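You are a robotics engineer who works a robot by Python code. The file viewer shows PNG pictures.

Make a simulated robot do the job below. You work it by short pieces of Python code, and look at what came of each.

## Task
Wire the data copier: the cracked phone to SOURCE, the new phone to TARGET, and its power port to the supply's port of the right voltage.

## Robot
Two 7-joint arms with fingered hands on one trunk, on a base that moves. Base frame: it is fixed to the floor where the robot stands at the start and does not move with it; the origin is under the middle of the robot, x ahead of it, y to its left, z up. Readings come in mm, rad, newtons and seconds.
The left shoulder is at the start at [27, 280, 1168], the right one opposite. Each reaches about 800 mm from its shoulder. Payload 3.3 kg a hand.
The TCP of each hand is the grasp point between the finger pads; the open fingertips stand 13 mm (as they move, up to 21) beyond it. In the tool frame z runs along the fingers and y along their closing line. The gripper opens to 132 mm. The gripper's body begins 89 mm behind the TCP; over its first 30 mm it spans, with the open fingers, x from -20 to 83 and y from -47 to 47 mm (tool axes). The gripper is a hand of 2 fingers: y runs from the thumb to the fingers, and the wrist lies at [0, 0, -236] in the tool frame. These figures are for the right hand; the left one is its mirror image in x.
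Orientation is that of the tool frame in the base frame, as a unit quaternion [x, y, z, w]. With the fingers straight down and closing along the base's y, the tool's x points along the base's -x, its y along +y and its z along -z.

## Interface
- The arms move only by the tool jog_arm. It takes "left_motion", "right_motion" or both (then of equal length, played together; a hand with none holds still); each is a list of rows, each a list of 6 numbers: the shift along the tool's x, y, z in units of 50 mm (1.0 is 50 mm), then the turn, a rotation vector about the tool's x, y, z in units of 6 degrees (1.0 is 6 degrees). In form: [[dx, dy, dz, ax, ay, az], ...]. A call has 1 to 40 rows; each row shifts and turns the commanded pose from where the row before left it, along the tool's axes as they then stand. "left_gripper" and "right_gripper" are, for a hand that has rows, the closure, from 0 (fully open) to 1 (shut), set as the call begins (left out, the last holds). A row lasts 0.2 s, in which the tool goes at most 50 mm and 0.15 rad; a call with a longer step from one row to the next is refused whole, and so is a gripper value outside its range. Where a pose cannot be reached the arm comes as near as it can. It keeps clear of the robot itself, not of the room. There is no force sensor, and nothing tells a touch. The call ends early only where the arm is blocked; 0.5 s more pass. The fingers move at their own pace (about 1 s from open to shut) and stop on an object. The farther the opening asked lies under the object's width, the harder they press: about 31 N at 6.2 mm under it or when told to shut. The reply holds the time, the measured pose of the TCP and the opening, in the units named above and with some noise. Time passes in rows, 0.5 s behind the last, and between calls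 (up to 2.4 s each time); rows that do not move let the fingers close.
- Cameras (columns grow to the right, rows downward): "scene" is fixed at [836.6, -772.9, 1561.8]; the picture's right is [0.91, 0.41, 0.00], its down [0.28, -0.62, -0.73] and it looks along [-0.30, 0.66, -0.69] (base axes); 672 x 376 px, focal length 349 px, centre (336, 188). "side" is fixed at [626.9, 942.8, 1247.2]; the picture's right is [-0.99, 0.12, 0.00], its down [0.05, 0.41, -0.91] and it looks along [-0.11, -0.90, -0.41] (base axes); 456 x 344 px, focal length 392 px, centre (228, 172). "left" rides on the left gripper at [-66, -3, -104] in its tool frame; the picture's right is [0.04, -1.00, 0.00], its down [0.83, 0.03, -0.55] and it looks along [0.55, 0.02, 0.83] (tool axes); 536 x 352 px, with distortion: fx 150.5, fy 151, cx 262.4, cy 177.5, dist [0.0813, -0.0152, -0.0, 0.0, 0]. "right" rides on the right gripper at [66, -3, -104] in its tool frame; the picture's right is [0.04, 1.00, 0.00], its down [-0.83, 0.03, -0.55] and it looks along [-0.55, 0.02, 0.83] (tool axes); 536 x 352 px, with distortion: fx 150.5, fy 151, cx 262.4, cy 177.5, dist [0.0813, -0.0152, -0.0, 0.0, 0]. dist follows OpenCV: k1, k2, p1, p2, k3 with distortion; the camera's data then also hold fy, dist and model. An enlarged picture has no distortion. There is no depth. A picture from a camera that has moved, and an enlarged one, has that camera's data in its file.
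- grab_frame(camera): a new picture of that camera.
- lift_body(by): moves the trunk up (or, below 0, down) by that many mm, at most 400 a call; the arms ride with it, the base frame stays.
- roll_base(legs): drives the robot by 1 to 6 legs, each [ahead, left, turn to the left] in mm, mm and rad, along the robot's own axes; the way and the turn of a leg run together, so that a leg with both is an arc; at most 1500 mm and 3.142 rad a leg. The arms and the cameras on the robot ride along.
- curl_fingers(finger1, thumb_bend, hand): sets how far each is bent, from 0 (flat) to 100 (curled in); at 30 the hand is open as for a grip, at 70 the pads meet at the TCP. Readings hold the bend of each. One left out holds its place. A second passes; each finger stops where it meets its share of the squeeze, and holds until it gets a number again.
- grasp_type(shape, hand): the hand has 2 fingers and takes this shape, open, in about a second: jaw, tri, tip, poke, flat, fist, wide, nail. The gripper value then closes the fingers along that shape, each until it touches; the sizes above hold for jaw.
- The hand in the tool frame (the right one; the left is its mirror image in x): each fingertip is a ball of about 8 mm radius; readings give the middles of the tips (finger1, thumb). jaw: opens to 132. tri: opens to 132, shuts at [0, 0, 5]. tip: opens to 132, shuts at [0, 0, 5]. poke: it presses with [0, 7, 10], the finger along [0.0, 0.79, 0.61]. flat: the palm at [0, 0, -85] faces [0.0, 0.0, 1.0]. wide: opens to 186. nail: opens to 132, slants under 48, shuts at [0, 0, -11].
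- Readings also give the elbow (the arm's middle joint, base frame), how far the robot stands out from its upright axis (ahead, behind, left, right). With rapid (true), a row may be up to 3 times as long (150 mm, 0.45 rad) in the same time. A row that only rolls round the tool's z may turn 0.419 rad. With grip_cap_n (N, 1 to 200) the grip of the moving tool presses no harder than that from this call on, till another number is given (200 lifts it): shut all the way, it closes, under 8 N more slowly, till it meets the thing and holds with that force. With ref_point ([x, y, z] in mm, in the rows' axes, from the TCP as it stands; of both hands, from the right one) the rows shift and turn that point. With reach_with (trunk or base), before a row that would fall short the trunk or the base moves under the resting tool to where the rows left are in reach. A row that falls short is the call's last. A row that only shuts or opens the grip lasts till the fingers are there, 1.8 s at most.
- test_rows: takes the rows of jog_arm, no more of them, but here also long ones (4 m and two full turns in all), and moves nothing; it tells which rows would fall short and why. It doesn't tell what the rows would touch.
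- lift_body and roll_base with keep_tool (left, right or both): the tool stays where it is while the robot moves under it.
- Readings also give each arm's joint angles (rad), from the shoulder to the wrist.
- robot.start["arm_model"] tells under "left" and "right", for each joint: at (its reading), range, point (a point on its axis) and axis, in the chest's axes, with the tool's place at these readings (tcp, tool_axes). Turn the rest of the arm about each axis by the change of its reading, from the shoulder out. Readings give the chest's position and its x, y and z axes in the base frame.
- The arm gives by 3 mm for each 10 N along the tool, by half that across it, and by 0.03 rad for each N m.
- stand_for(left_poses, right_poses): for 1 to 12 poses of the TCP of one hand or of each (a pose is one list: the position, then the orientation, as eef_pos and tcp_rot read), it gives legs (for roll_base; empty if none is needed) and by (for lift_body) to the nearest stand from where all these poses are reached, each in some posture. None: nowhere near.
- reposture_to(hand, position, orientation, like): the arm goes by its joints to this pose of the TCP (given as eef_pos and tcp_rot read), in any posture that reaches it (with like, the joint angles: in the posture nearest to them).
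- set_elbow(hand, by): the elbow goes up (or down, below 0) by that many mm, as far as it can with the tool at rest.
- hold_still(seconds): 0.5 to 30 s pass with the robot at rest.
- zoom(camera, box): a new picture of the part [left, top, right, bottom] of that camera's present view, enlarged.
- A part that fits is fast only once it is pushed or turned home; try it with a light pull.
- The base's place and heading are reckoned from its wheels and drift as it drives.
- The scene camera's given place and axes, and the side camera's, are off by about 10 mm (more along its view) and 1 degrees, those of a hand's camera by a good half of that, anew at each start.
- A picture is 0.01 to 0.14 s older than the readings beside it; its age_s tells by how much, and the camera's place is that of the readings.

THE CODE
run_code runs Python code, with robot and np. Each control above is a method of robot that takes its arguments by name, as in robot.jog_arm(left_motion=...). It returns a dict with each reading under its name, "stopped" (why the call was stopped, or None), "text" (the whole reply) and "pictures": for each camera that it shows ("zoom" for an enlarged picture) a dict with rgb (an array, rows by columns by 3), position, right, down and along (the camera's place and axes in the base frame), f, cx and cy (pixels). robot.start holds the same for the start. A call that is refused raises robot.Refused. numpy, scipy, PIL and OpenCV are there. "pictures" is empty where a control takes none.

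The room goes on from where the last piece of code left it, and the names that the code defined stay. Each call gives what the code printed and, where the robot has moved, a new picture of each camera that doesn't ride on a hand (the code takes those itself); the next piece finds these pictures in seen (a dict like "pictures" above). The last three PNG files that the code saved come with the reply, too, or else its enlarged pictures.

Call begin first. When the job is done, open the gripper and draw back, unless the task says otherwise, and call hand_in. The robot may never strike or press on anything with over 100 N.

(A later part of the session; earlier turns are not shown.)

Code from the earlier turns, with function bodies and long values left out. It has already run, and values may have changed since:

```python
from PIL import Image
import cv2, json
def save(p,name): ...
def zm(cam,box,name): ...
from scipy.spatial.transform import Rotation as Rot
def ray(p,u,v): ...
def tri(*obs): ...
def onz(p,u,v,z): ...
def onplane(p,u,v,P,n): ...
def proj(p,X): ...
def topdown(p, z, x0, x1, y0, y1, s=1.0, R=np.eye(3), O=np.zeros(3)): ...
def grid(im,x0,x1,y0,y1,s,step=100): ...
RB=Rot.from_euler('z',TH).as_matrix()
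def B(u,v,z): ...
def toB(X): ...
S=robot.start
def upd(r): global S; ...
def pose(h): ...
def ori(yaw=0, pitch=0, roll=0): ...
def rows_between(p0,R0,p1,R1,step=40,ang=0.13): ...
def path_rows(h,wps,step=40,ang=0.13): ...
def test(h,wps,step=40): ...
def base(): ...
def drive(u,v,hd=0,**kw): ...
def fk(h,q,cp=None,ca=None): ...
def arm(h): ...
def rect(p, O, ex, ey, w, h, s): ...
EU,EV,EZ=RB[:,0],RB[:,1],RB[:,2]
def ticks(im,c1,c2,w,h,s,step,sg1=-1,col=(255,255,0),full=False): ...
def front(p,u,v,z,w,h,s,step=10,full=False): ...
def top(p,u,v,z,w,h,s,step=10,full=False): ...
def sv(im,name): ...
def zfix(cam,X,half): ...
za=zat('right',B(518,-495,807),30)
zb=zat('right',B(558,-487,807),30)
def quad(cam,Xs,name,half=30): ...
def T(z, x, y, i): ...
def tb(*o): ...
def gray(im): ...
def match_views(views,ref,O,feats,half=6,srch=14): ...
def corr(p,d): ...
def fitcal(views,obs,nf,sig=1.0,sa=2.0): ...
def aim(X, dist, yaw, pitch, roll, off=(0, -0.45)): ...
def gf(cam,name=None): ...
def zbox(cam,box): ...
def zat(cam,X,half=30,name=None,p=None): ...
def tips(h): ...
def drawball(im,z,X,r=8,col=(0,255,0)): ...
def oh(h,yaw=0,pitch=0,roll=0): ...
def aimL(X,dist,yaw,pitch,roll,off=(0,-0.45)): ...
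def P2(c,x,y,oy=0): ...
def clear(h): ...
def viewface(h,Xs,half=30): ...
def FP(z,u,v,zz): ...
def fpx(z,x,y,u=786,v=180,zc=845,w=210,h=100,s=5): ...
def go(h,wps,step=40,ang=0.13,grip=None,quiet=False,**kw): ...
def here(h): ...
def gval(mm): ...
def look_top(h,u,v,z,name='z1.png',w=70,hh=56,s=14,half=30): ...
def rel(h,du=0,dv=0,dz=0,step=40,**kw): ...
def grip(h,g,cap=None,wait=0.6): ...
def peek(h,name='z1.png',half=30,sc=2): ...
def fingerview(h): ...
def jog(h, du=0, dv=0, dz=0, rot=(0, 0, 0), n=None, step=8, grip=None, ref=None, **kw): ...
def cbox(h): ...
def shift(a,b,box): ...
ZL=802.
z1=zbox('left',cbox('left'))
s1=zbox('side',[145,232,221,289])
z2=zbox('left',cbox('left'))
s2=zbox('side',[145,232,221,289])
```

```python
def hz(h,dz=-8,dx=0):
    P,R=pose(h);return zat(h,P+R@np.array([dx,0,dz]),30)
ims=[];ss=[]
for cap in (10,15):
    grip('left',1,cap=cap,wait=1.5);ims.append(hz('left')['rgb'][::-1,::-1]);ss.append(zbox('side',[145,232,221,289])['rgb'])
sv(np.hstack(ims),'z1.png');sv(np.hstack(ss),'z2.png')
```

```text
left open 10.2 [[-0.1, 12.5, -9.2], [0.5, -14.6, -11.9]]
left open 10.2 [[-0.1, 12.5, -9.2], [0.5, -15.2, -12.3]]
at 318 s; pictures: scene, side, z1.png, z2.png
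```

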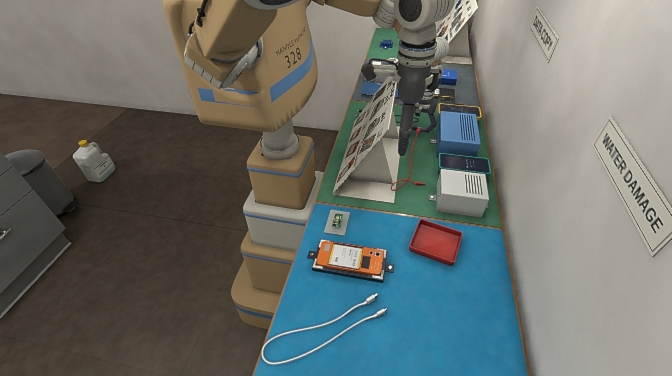

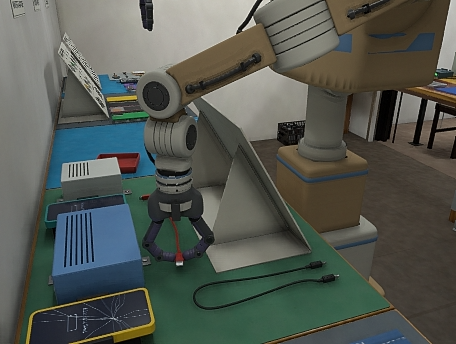

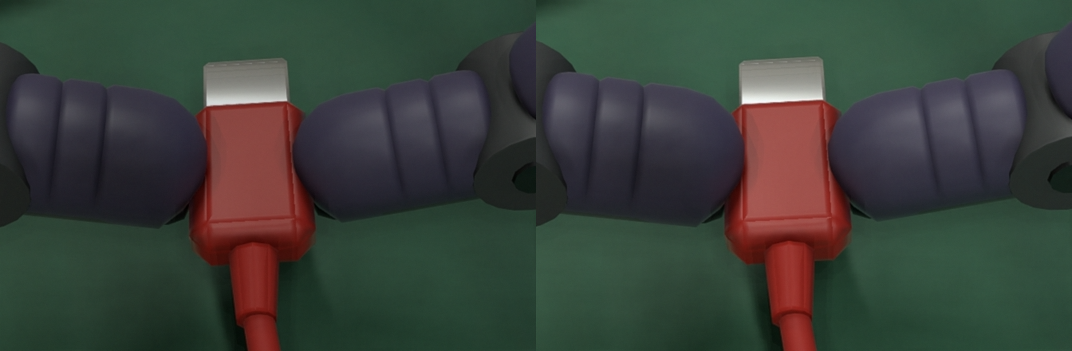

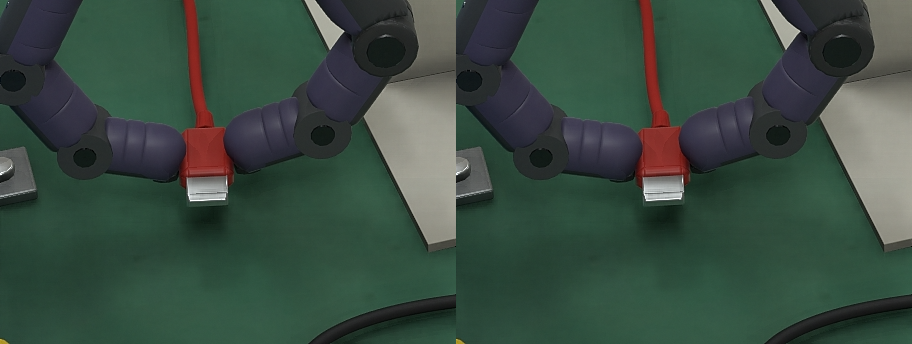

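```python
go('left',[(B(718,205,835),oh('left',70)),(B(730,190,835),oh('left',35)),(B(748,174,833),oh('left',-2))],step=10,ang=0.08);arm('left');clear('left')
z4=hz('left');sv(cv2.resize(z4['rgb'][::-1,::-1],None,fx=2,fy=2,interpolation=cv2.INTER_CUBIC),'z1.png')
w=[(B(715,-260,1160),oh('right',60,10)),(B(715,-230,1000),oh('right',90,25))]
go('right',w,grip=gval(44));arm('right');clear('right')
go('right',[(B(715,-140,900),oh('right',90,25))],step=20);arm('right');clear('right')
print(test('right',[(B(715,-50,875),oh('right',90,25))]))
```

```text
left at B [749.5 173.6 834.9] err [ 1.5 -0.4  1.9] ang [-0.1  0.2  0. ] open 9.6
left q [1.417, 0.12, -2.19, 0.752, -0.991, 0.328, 0.75] elbow [ 571.  232. 1234.] j5 [ 731.  158. 1141.] wrist [ 747.  174. 1073.] chest [ 269.  -60. 1296.]
 card clearance upper,fore,j5,wrist,hand [173, 120, 127, 121, 96] cam 27
right at B [ 715.9 -229.3  999.2] err [ 0.9  0.7 -0.8] ang [-0.   0.   0.3] open 43.9
right q [1.874, 0.497, -2.234, 1.518, -0.649, 0.49, -0.415] elbow [ 543. -460. 1361.] j5 [ 682. -343. 1277.] wrist [ 712. -329. 1215.] chest [ 269.  -60. 1300.]
 card clearance upper,fore,j5,wrist,hand [404, 279, 236, 192, 103] cam 203
right at B [ 716.2 -139.   901. ] err [1.2 1.  1. ] ang [-0.1  0.1 -0.2] open 43.9
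right q [1.588, 0.227, -2.192, 1.278, -0.562, 0.353, -0.36] elbow [ 573. -382. 1288.] j5 [ 689. -258. 1183.] wrist [ 712. -238. 1119.] chest [ 269.  -58. 1300.]
 card clearance upper,fore,j5,wrist,hand [308, 161, 127, 104, 72] cam 119
every row is in reach
right fingertips at the last pose, as now bent (base frame): [[679.0, 98.0, 870.0], [738.0, 111.0, 870.0]]
at 329 s; pictures: scene, side, z1.png
```

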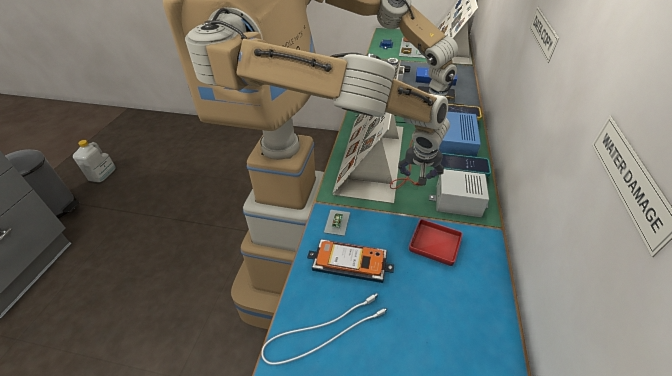

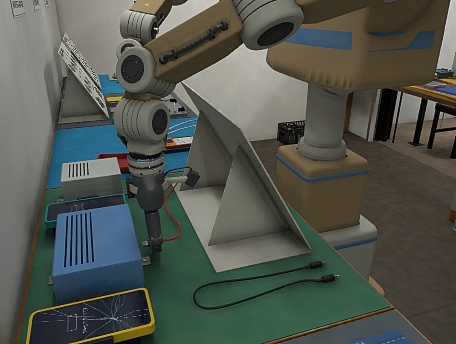

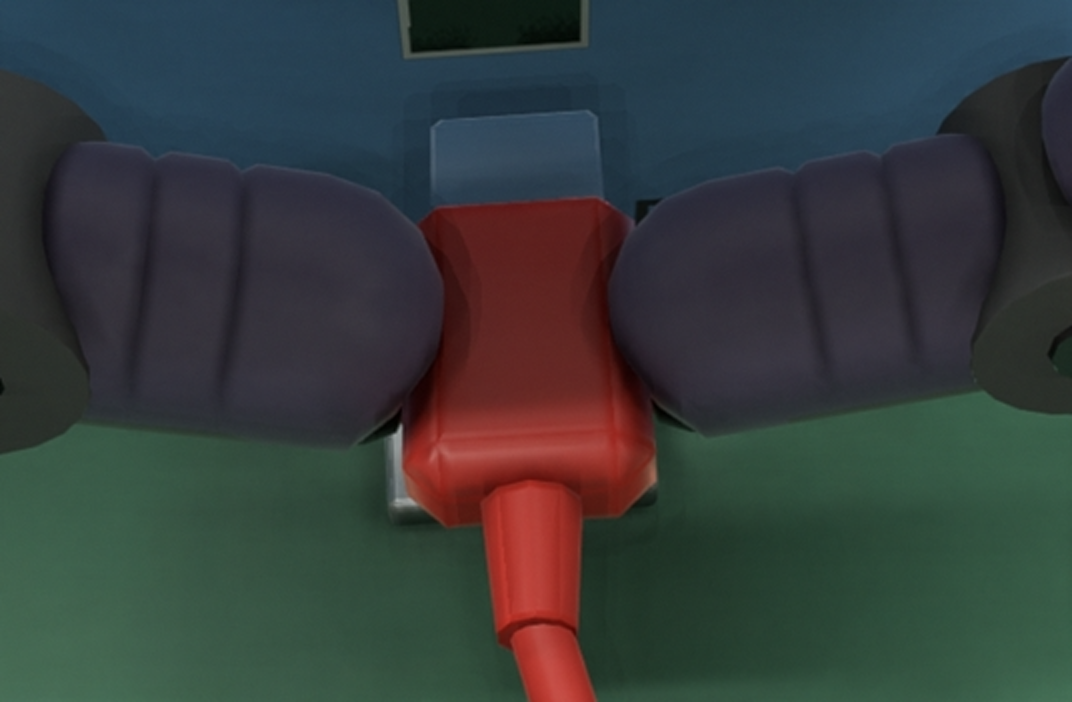

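```python
go('right',[(B(718,-55,882),oh('right',88,25))],step=15);arm('right');clear('right');upd(robot.hold_still(seconds=0.6))
def crop(z,X,w,h,k):
    # enlarged crop about world point, shown upright (rotated 180); returns image and mapping to camera pixel
    c=proj(z,X);M=np.array([[-1/k,0,c[0]+(w/2)/k],[0,-1/k,c[1]+(h/2)/k]])
    im=cv2.warpAffine(z['rgb'],M,(w,h),flags=cv2.INTER_CUBIC|cv2.WARP_INVERSE_MAP)
    return im,(lambda x,y:(z,*(M@[x,y,1]))),(lambda X:np.linalg.solve(M[:,:2],proj(z,X)-M[:,2]))
def boost(im):
    g=im.astype(float);hi=np.percentile(g,99.5);return (255*np.clip(g/hi,0,1)**0.75).astype(np.uint8)
PS=B(781.5,173.5,841)
def two(hh,ho,Pp,ka=4,kb=6):
    global za,zb,fa,fb,ga,gb
    X=Pp-EU*12
    za=zat(hh,X,29.5);zb=zat(ho,X,29.5)
    ia,fa,ga=crop(za,X-EU*3,900,1000,ka);ib,fb,gb=crop(zb,X,1000,700,kb)
    sv(boost(ia),'z1.png');sv(boost(ib),'z2.png')
two('left','right',PS)
```

```text
right at B [716.9 -56.8 881. ] err [-1.1 -1.8 -1. ] ang [-0.2 -0.3 -0.1] open 43.9
right q [1.484, -0.028, -2.157, 1.026, -0.585, 0.344, -0.281] elbow [ 571. -307. 1258.] j5 [ 686. -175. 1161.] wrist [ 711. -154. 1098.] chest [ 269.  -57. 1300.]
 card clearance upper,fore,j5,wrist,hand [239, 116, 97, 90, 72] cam 75
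at 331 s; pictures: scene, side, z1.png, z2.png
```

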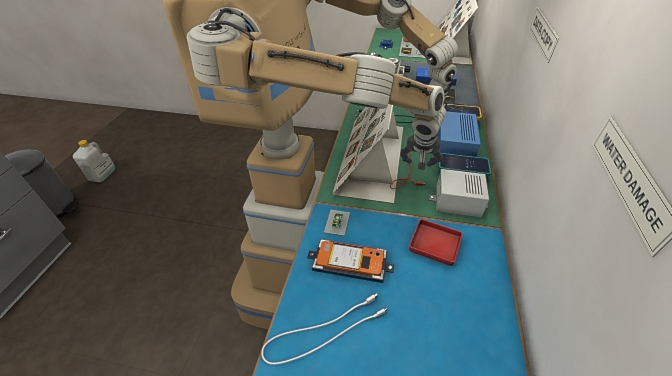

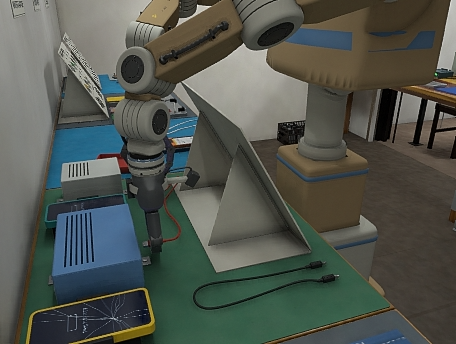

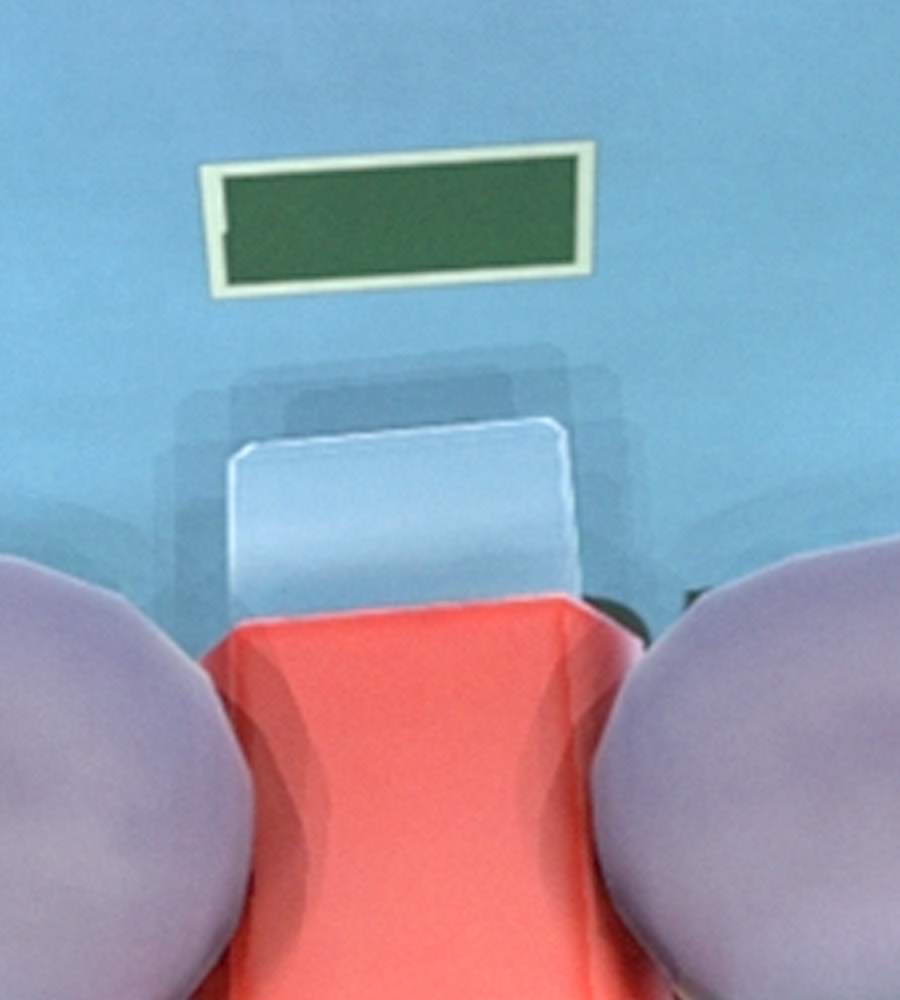

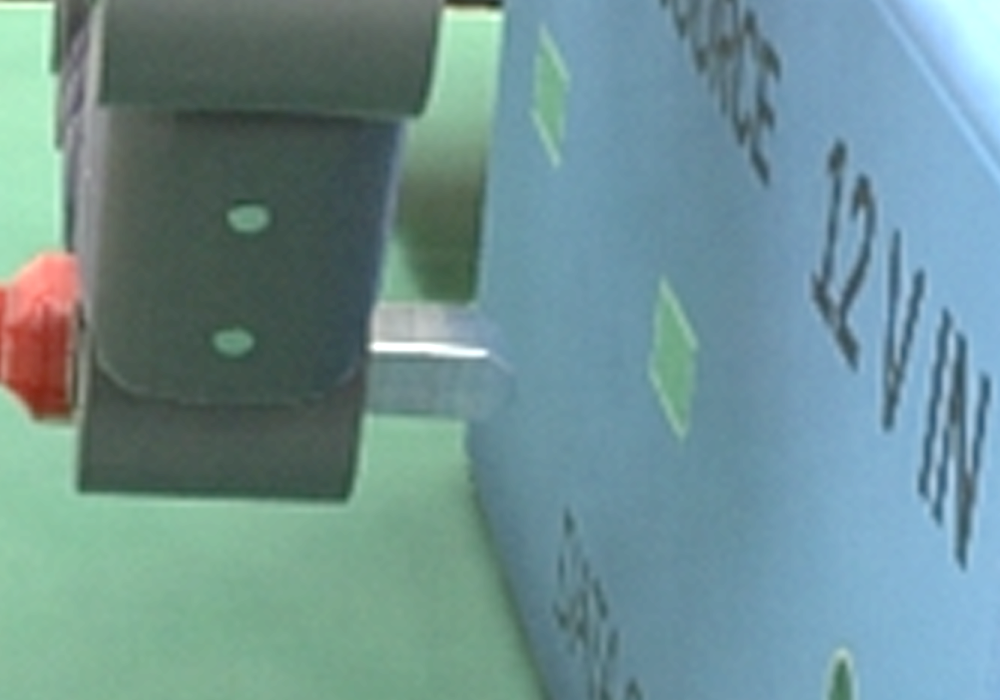

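```python
def anchor(pa,pb,uf):
    # port on the face plane by camera A; shift camera B so that it agrees
    Pp=onplane(*fa(*pa),B(uf,0,0),EU)
    o,dd=ray(*fb(*pb));e=(Pp-o)-dd*((Pp-o)@dd);zb['position']=zb['position']+e
    print('port',toB(Pp).round(2),'shift B',toB(e).round(1));return Pp
Pp=anchor((401,219),(674,358),781.5)
cs=[toB(onplane(*fa(*c),Pp,EU)-Pp) for c in [(200,165),(596,140),(593,273),(212,298)]];print('port corners A',np.round(cs,2))
cs=[toB(onplane(*fb(*c),Pp,EU)-Pp) for c in [(664,277),(699,343),(683,440),(649,368)]];print('port corners B',np.round(cs,2))
def rp(a,b):
    X,e=tri(fa(*a),fb(*b));print(toB(X-Pp).round(2),e);return X
X1=rp((569,431),(487,349))
X2=rp((228,462),(463,305))
X3=rp((579,585),(380,344))
zt=toB(X1)[2]
for c in [(569,431),(228,462),(579,590),(232,625),(250,443),(549,417)]: print(c,toB(onz(*fa(*c),zt)-Pp).round(2))
for c in [(487,349),(512,372),(510,392),(483,416),(375,344),(368,413)]: print(c,toB(onplane(*fb(*c),X1,EV)-Pp).round(2))
```

```text
port [781.5  174.3  840.04] shift B [ 0.5 -0.2 -0.4]
port corners A [[-0.    7.41  3.36]
 [-0.   -7.38  3.46]
 [ 0.   -7.41 -3.49]
 [ 0.    7.44 -3.62]]
port corners B [[-0.    7.29  3.1 ]
 [ 0.   -8.69  3.78]
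 [-0.   -6.78 -3.2 ]
 [-0.    9.39 -3.72]]
[-12.92  -5.22   1.95] [0.0, 0.0]
[-12.97   6.98   1.14] [0.2, 0.2]
[-19.85  -4.92   1.94] [0.2, 0.2]
(569, 431) [-12.97  -5.22   1.95]
(228, 462) [-13.45   6.98   1.95]
(579, 590) [-20.3   -4.91   1.95]
(232, 625) [-20.88   7.13   1.95]
(250, 443) [-12.62   6.16   1.95]
(549, 417) [-12.25  -4.57   1.95]
(487, 349) [-12.9   -5.22   1.97]
(512, 372) [-11.16  -5.22   0.51]
(510, 392) [-11.17  -5.22  -0.81]
(483, 416) [-12.76  -5.22  -2.43]
(375, 344) [-20.08  -5.22   2.13]
(368, 413) [-20.18  -5.22  -2.4 ]
at 331 s; pictures: none, as the robot has not moved
```

```python
def tool_of(h,X): P,R=pose(h);return R.T@(X-P)
tipT=tool_of('left',Pp+B(-11.2,0.9,-0.6))
jog('left',du=6.5,dv=-0.9,dz=0.6,rot=(3.5,0,1.8),ref=tipT,step=3);upd(robot.hold_still(seconds=0.6))
def two(hh,ho,Pp,back=5,ka=5,kb=10):
    global za,zb,fa,fb,ga,gb
    X=Pp-EU*back
    za=zat(hh,X,29.5);zb=zat(ho,X,29.5)
    ia,fa,ga=crop(za,X,800,600,ka);ib,fb,gb=crop(zb,X,800,600,kb)
    sv(boost(ia),'z1.png');sv(boost(ib),'z2.png')
two('left','right',Pp)
```

```text
at 333 s; pictures: scene, side, z1.png, z2.png
```

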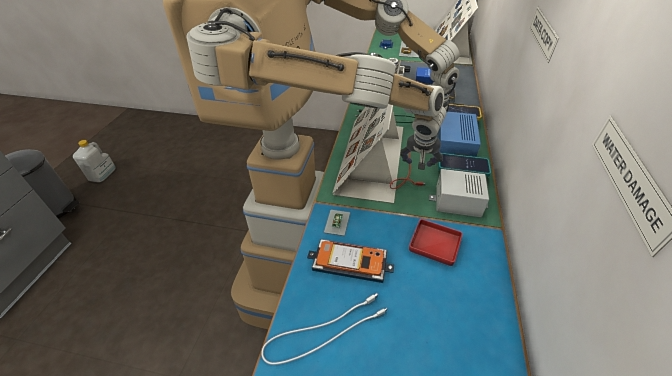

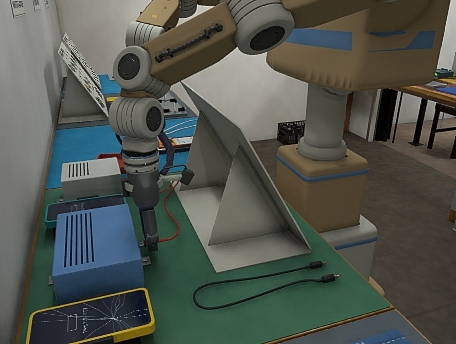

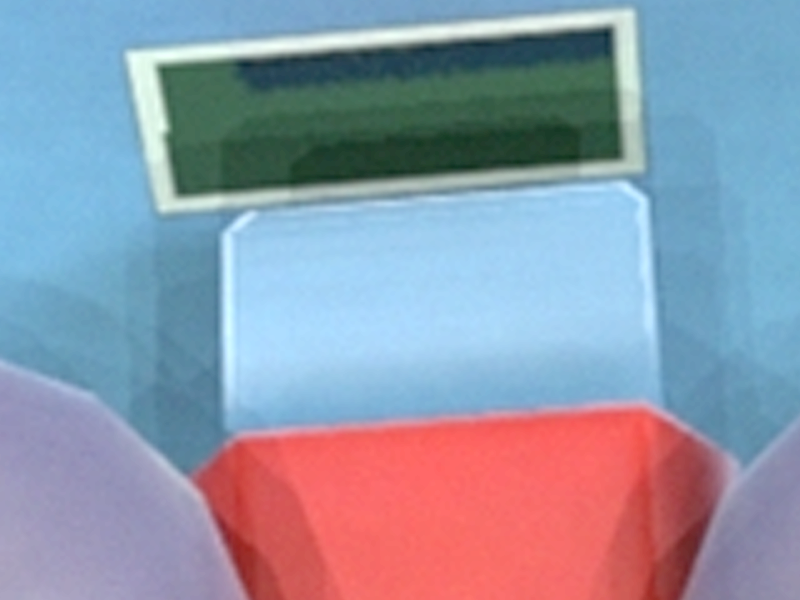

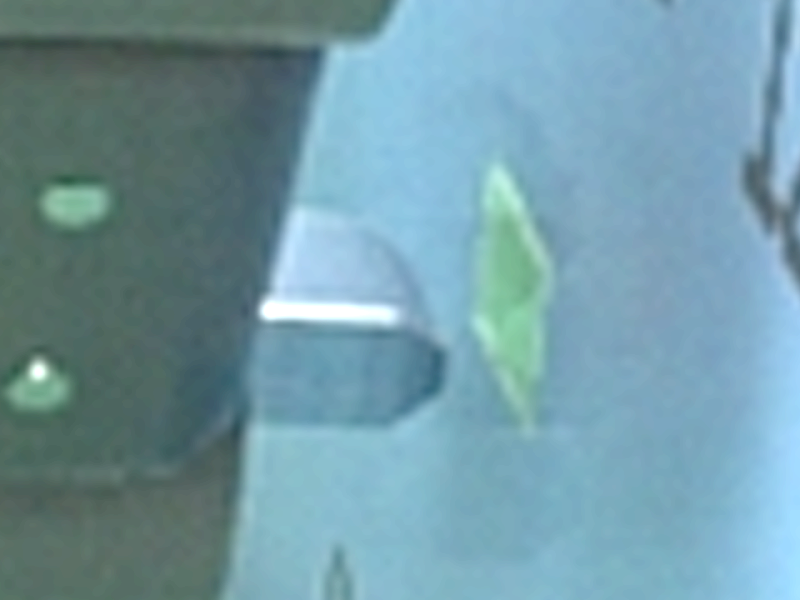

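```python
def cen(*c):
    # intersection of the diagonals c0-c2, c1-c3
    h=[np.array([*p,1.]) for p in c];x=np.cross(np.cross(h[0],h[2]),np.cross(h[1],h[3]));return tuple(x[:2]/x[2])
ca=[(124,50),(636,7),(647,174),(159,215)];cb=[(497,156),(554,273),(531,434),(472,316)]
Pp=anchor(cen(*ca),cen(*cb),781.5)
print(np.round([toB(onplane(*fa(*c),Pp,EU)-Pp) for c in ca],2))
X1=rp((649,199),(402,319))
for c in [(649,199),(221,236),(661,405),(224,440)]: print(c,toB(onz(*fa(*c),toB(X1)[2])-Pp).round(2))
for c in [(402,319),(445,350),(442,388),(392,425),(262,317),(258,425)]: print(c,toB(onplane(*fb(*c),X1,EV)-Pp).round(2))
```

```text
port [781.5  174.17 842.47] shift B [0.7 0.5 1.9]
[[ 0.    7.33  3.45]
 [ 0.   -7.27  3.53]
 [ 0.   -7.27 -3.42]
 [-0.    7.27 -3.53]]
[-5.34 -7.24  1.29] [0.1, 0.1]
(649, 199) [-5.24 -7.23  1.29]
(221, 236) [-5.36  4.86  1.29]
(661, 405) [-12.7   -7.11   1.29]
(224, 440) [-12.75   4.83   1.29]
(402, 319) [-5.39 -7.24  1.24]
(445, 350) [-3.63 -7.24  0.07]
(442, 388) [-3.59 -7.24 -1.43]
(392, 425) [-5.36 -7.24 -2.93]
(262, 317) [-10.74  -7.24   1.19]
(258, 425) [-10.51  -7.24  -3.05]
at 333 s; pictures: none, as the robot has not moved
```

```python
jog('left',du=1.8,dv=1.2,dz=0.85);upd(robot.hold_still(seconds=0.6))
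two('left','right',Pp)
def overlay_port(Pp,w,h,L=8):
    ia=np.array(Image.open('z1.png'));ib=np.array(Image.open('z2.png'))
    for im,g in((ia,ga),(ib,gb)):
        for sv_ in(1,-1):
            for sz in (1,-1):
                a=g(Pp+B(0,sv_*w/2,sz*h/2));b=g(Pp+B(-L,sv_*w/2,sz*h/2));cv2.line(im,tuple(int(x) for x in a),tuple(int(x) for x in b),(255,255,0),1)
    sv(ia,'z1.png');sv(ib,'z2.png')
```

```text
at 335 s; pictures: scene, side, z1.png, z2.png
```

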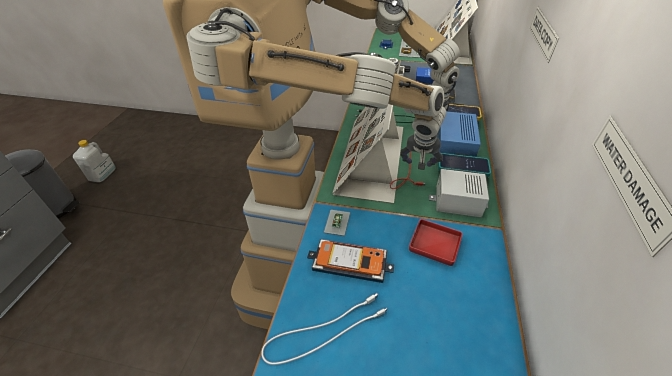

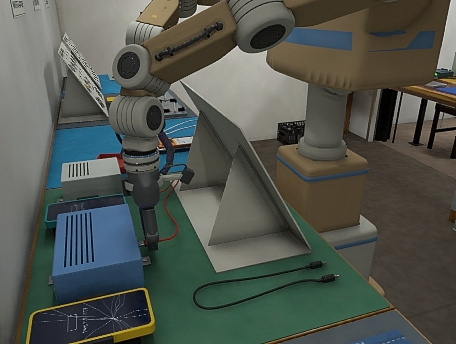

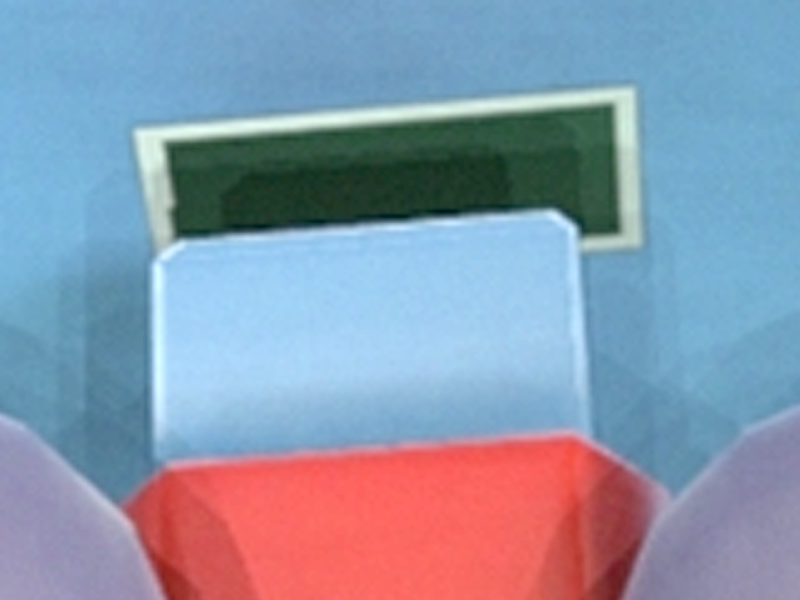

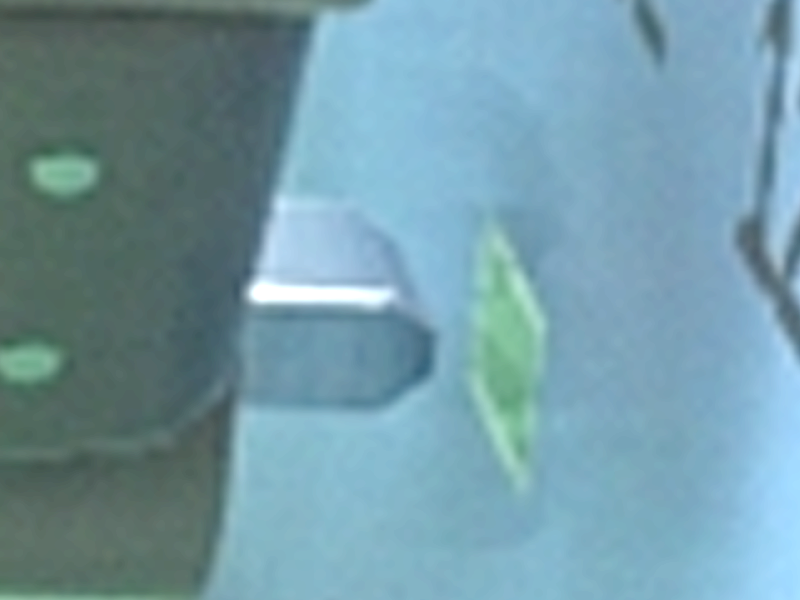

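```python
def meas(ca_top,cb,ta,tb_,tl,w=12.1,t=4.3,ch=1.7,ph=3.5,uf=781.5):
    # ca_top: two upper outer corners of the port in A; cb: 4 corners in B; ta/tb_: near top corner of the tip in A,B; tl: the other top corner in A
    global Pp
    Pp=np.mean([onplane(*fa(*c),B(uf,0,0),EU) for c in ca_top],0)-EZ*ph
    o,dd=ray(*fb(*cen(*cb)));e=(Pp-o)-dd*((Pp-o)@dd);zb['position']=zb['position']+e
    X1,er=tri(fa(*ta),fb(*tb_));X2=onz(*fa(*tl),X1[2]);c=toB((X1+X2)/2-Pp)+[ch,0,-t/2]
    print('port',toB(Pp).round(1),'tip centre rel (u,v,z)',c.round(2),'res',er,'width',np.linalg.norm(X1-X2).round(2),'skew',(toB(X1-X2)[0]).round(2));return c
c=meas([(132,127),(637,85)],[(492,212),(548,328),(524,492),(467,372)],(578,227),(394,302),(151,264))
print(here('left'),here('right'));arm('left')
```

```text
port [781.5 174.2 841.8] tip centre rel (u,v,z) [-3.69  0.75  1.38] res [0.1, 0.1] width 12.17 skew 0.02
[757.87  174.967 836.8  ] [716.809 -57.011 881.   ]
left q [1.388, 0.009, -2.269, 0.583, -1.021, 0.396, 0.761] elbow [ 567.  203. 1228.] j5 [ 735.  138. 1139.] wrist [ 754.  161. 1075.] chest [ 268.  -58. 1300.]
at 335 s; pictures: none, as the robot has not moved
```

```python
jog('left',du=2.5,dv=-0.75,dz=-1.4,step=1.5);upd(robot.hold_still(seconds=0.6))
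two('left','right',Pp);print(here('left'))
```

```text
[759.904 173.5   834.3  ]
at 336 s; pictures: scene, side, z1.png, z2.png
```

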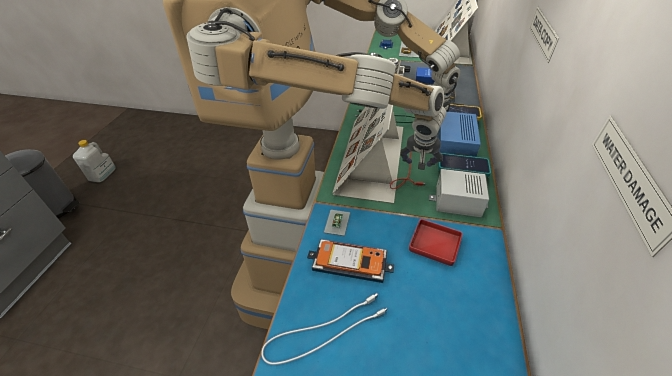

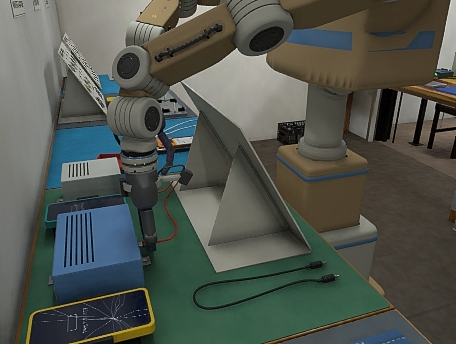

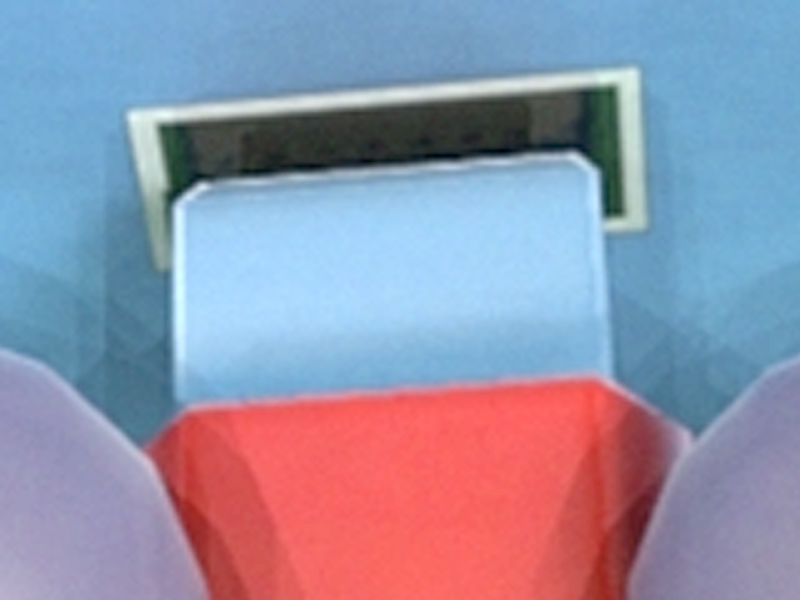

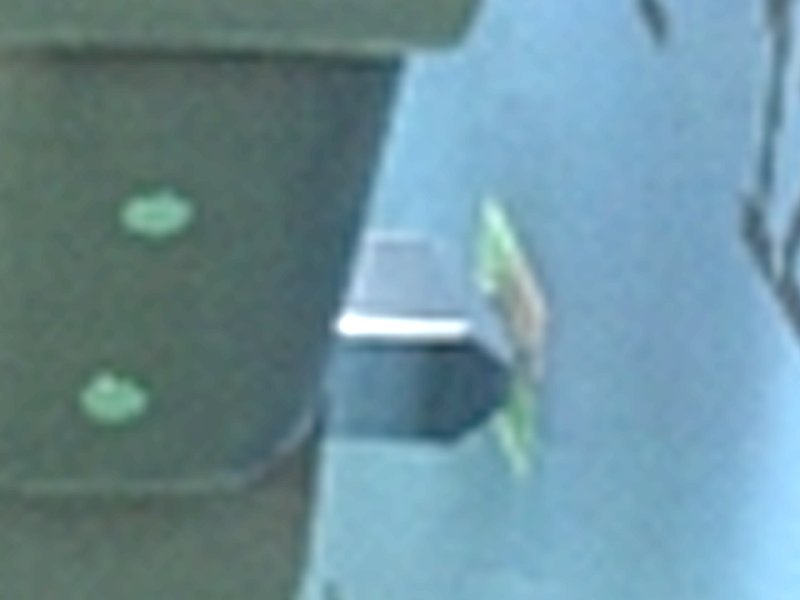

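```python
jog('left',du=5,step=1.25);upd(robot.hold_still(seconds=0.6))
two('left','right',Pp,ka=3,kb=6);print(here('left'),S['left_opening'])
```

```text
[763.604 173.103 833.8  ] 9.7
at 338 s; pictures: scene, side, z1.png, z2.png
```

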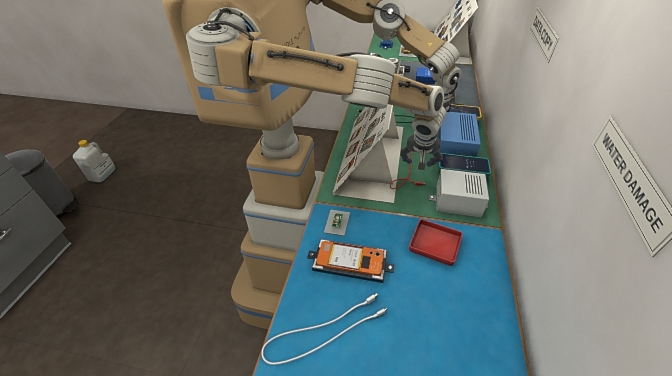

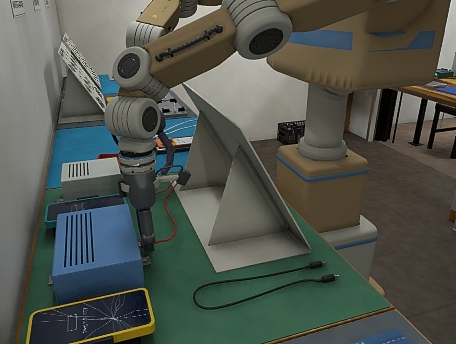

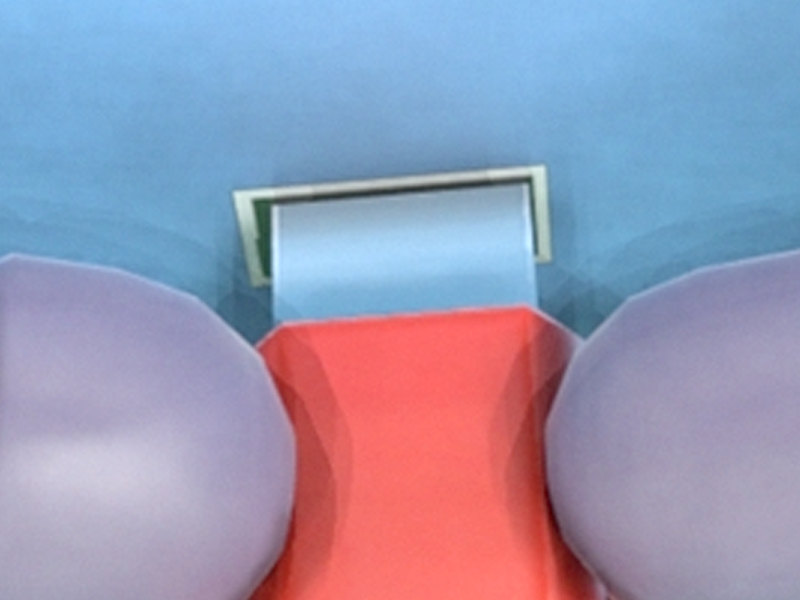

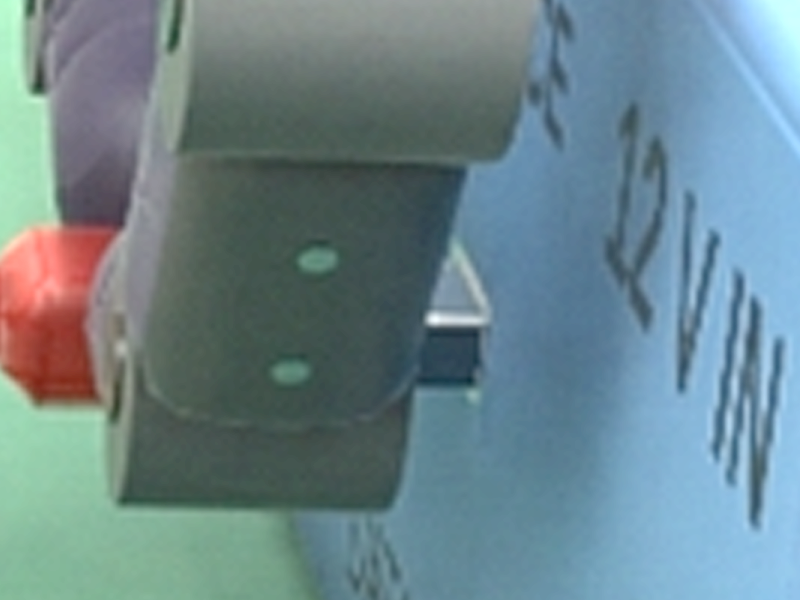

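```python
jog('left',du=6,dv=0.3,dz=-0.3,step=1.25);upd(robot.hold_still(seconds=0.6))
two('left','right',Pp,ka=3,kb=6);print(here('left'),S['left_opening'],S['left_fingertips'])
```

```text
[766.153 173.059 833.9  ] 10.1 [[0.0, 12.0, -9.9], [0.3, -14.9, -11.1]]
at 340 s; pictures: scene, side, z1.png, z2.png
```

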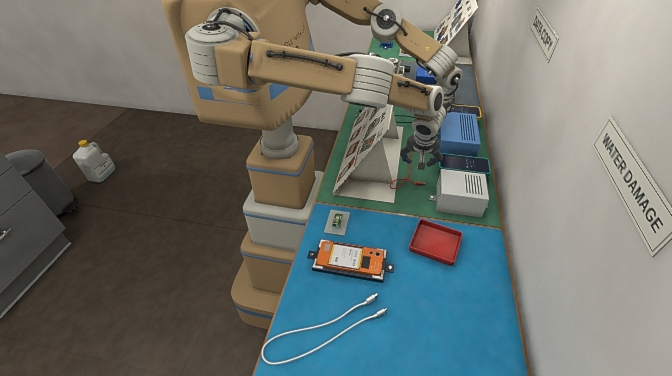

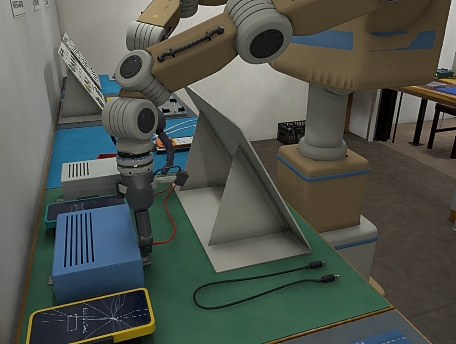

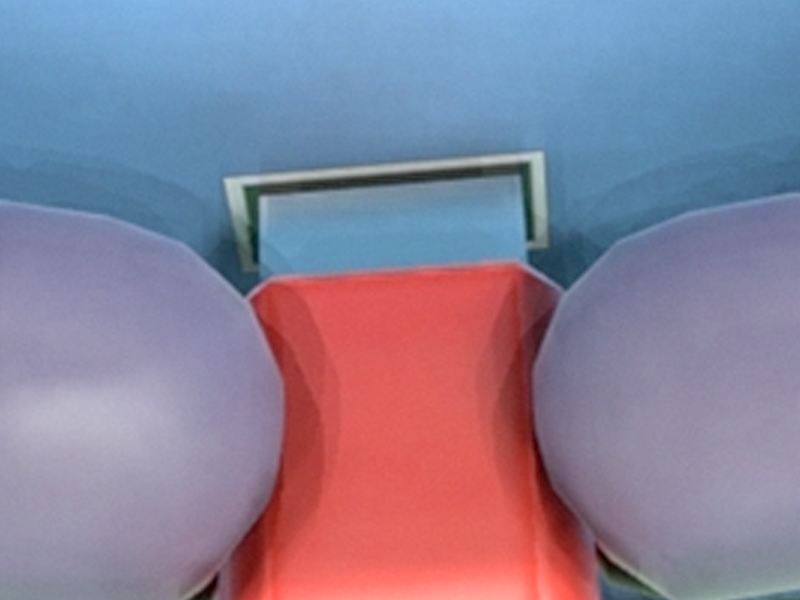

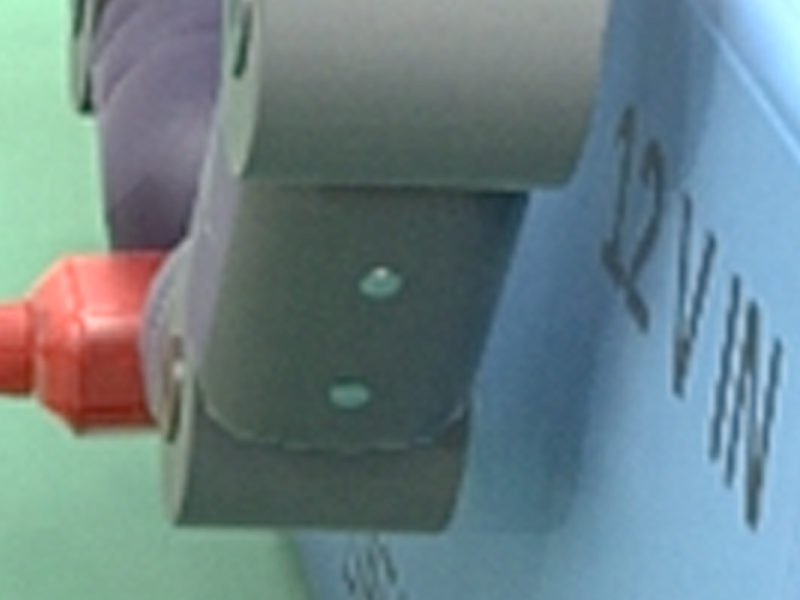

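```python
arm('left');clear('left');arm('right');clear('right')
P,R=pose('left');print(np.degrees(RB.T@Rot.from_matrix(R@oh('left',0).T).as_rotvec()))
print(test('left',[(P+B(10,0,0),R)],step=2))
print(S['text'])
zs=zm('side',[110,30,290,170],'z3.png')
```

```text
left q [1.328, -0.106, -2.543, 0.361, -0.902, 0.672, 0.84] elbow [ 557.  174. 1207.] j5 [ 733.  128. 1125.] wrist [ 766.  161. 1071.] chest [ 267.  -59. 1300.]
 card clearance upper,fore,j5,wrist,hand [152, 101, 129, 139, 114] cam 44
right q [1.48, -0.031, -2.159, 1.016, -0.583, 0.353, -0.284] elbow [ 569. -307. 1257.] j5 [ 685. -176. 1161.] wrist [ 710. -155. 1098.] chest [ 267.  -59. 1300.]
 card clearance upper,fore,j5,wrist,hand [239, 115, 96, 89, 70] cam 74
[ 3.391  0.442 -0.24 ]
left hand would fall short: row 2, 5 (row 2: joint 3 at its end (1 is at the shoulder); short by 4.0 mm and 0.0 rad; another posture of the arm reaches the last pose; with reach_with the robot looks for a place from which the rows are in reach)
left fingertips at the last pose, as now bent (base frame): [[729.0, 324.0, 845.0], [723.0, 350.0, 846.0]]
t: 339.7
left_eef_pos: [711.7, 332.3, 833.9]
left_tcp_rot: [0.994, 0.105, -0.007, -0.029]
left_opening: 10.1
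left_shape: nail
left_bend: [73.0, 56.0]
left_fingertips: [[0.0, 12.0, -9.9], [0.3, -14.9, -11.1]]
left_joint angles: [1.328, -0.106, -2.543, 0.361, -0.902, 0.672, 0.84]
left_elbow: [507.4, 288.4, 1208.7]
right_eef_pos: [712.6, 98.1, 880.9]
right_tcp_rot: [0.749, -0.626, -0.165, -0.14]
right_opening: 43.9
right_shape: jaw
right_bend: [57.0, 57.0]
right_fingertips: [[-0.1, 30.0, 5.1], [-0.5, -30.2, 4.4]]
right_joint angles: [1.48, -0.031, -2.159, 1.016, -0.583, 0.353, -0.284]
right_elbow: [623.1, -181.5, 1254.2]
trunk travel left (down, up): [-581.0, 180.0]
robot x, y, heading: [265.5, 1.4, 0.21]
stands out: [556.0, 304.0, 338.0, 342.0]
chest position: [273.3, -0.4, 1300.1]
chest axes: [[0.9778, 0.2092, -0.0094], [-0.2092, 0.9779, -0.0003], [0.0091, 0.0022, 1.0]]
at 340 s; pictures: scene, side, z3.png
```

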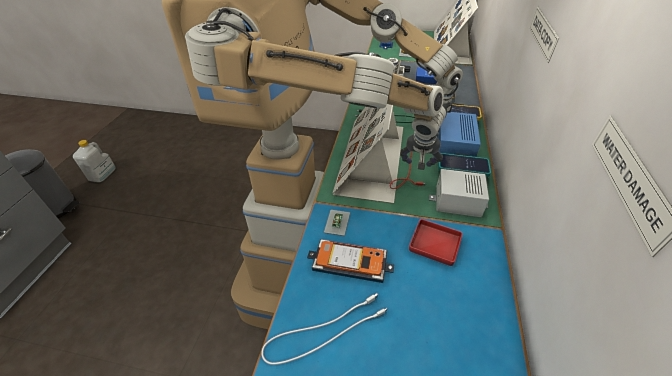

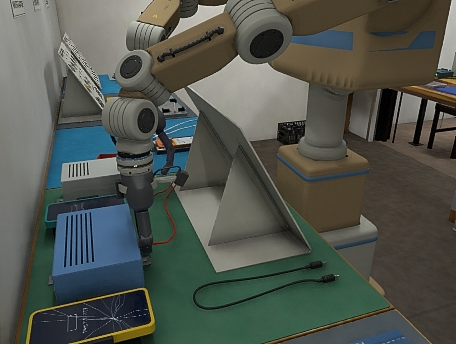

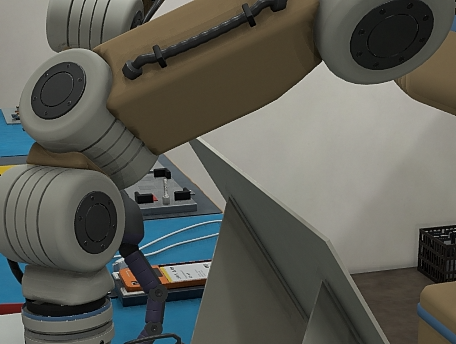

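```python
jog('left',du=-22,step=2.5);print(here('left'))
r=upd(robot.lift_body(by=-35,keep_tool='both'));print(here('left'),here('right'))
r=drive(279,-70,keep_tool='both');print(here('left'),here('right'))
arm('left');clear('left');arm('right');clear('right')
P,R=pose('left');print(test('left',[(P+B(50,0,0),R)],step=5))
upd(robot.hold_still(seconds=0.6))
two('left','right',PS,back=10,ka=3,kb=7)
```

```text
[749.148 175.333 834.8  ]
[748.171 175.547 835.   ] [718.203 -55.779 880.5  ]
base B [284.1 -73.9   0. ] hd -0.3
[748.044 177.314 834.7  ] [718.48  -54.509 880.8  ]
left q [1.482, 0.269, -2.016, 1.049, -1.154, 0.103, 0.831] elbow [ 591.  259. 1227.] j5 [ 740.  154. 1144.] wrist [ 745.  163. 1074.] chest [ 290.  -74. 1267.]
 card clearance upper,fore,j5,wrist,hand [161, 125, 127, 119, 94] cam 24
right q [1.576, 0.003, -2.105, 1.218, -0.625, 0.265, -0.185] elbow [ 595. -331. 1252.] j5 [ 691. -180. 1162.] wrist [ 710. -155. 1098.] chest [ 290.  -74. 1267.]
 card clearance upper,fore,j5,wrist,hand [245, 119, 97, 90, 71] cam 75
every row is in reach
left fingertips at the last pose, as now bent (base frame): [[747.0, 330.0, 843.0], [741.0, 356.0, 846.0]]
at 346 s; pictures: scene, side, z1.png, z2.png
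```

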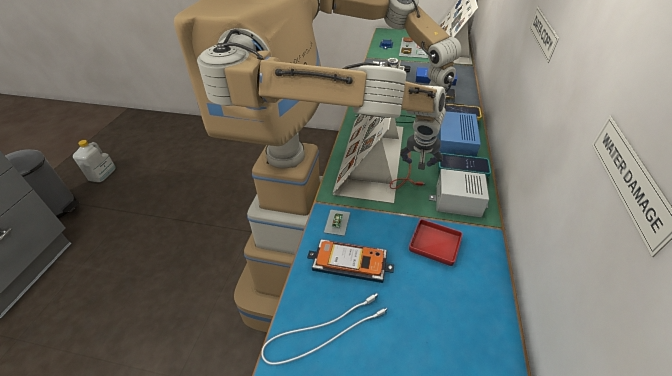

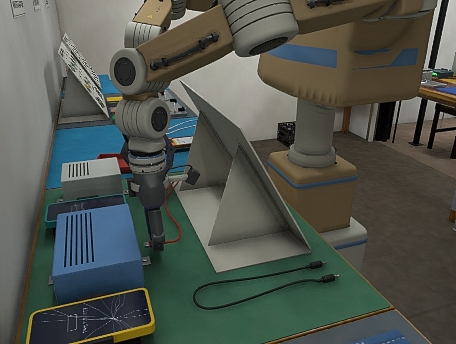

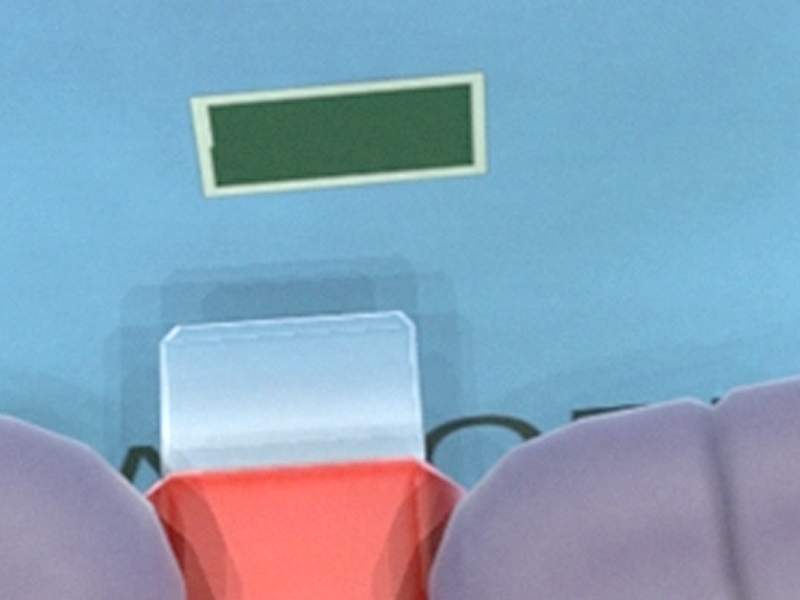

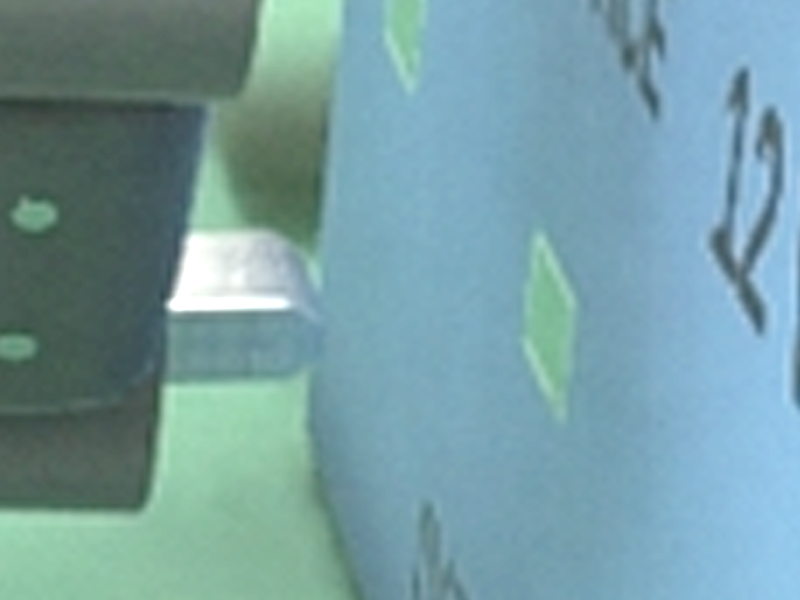

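```python
c=meas([(190,97),(485,72)],[(540,228),(579,305),(562,423),(522,340)],(416,321),(292,306),(160,343))
X1=rp((416,321),(292,306))
for q in [(292,306),(170,308),(285,375),(168,383)]: print(q,toB(onplane(*fb(*q),X1,EV)-Pp).round(2))
jog('left',du=-c[0]-3,dv=-c[1],dz=-c[2],step=3);upd(robot.hold_still(seconds=0.6))
two('left','right',Pp)
```

```text
port [781.5 175.8 842.3] tip centre rel (u,v,z) [-12.77   3.05  -0.37] res [0.3, 0.3] width 12.02 skew -0.28
[-14.61  -2.96   1.78] [0.3, 0.3]
(292, 306) [-14.83  -2.96   1.57]
(170, 308) [-21.54  -2.96   1.31]
(285, 375) [-14.89  -2.96  -2.34]
(168, 383) [-21.33  -2.96  -2.93]
at 348 s; pictures: scene, side, z1.png, z2.png
```

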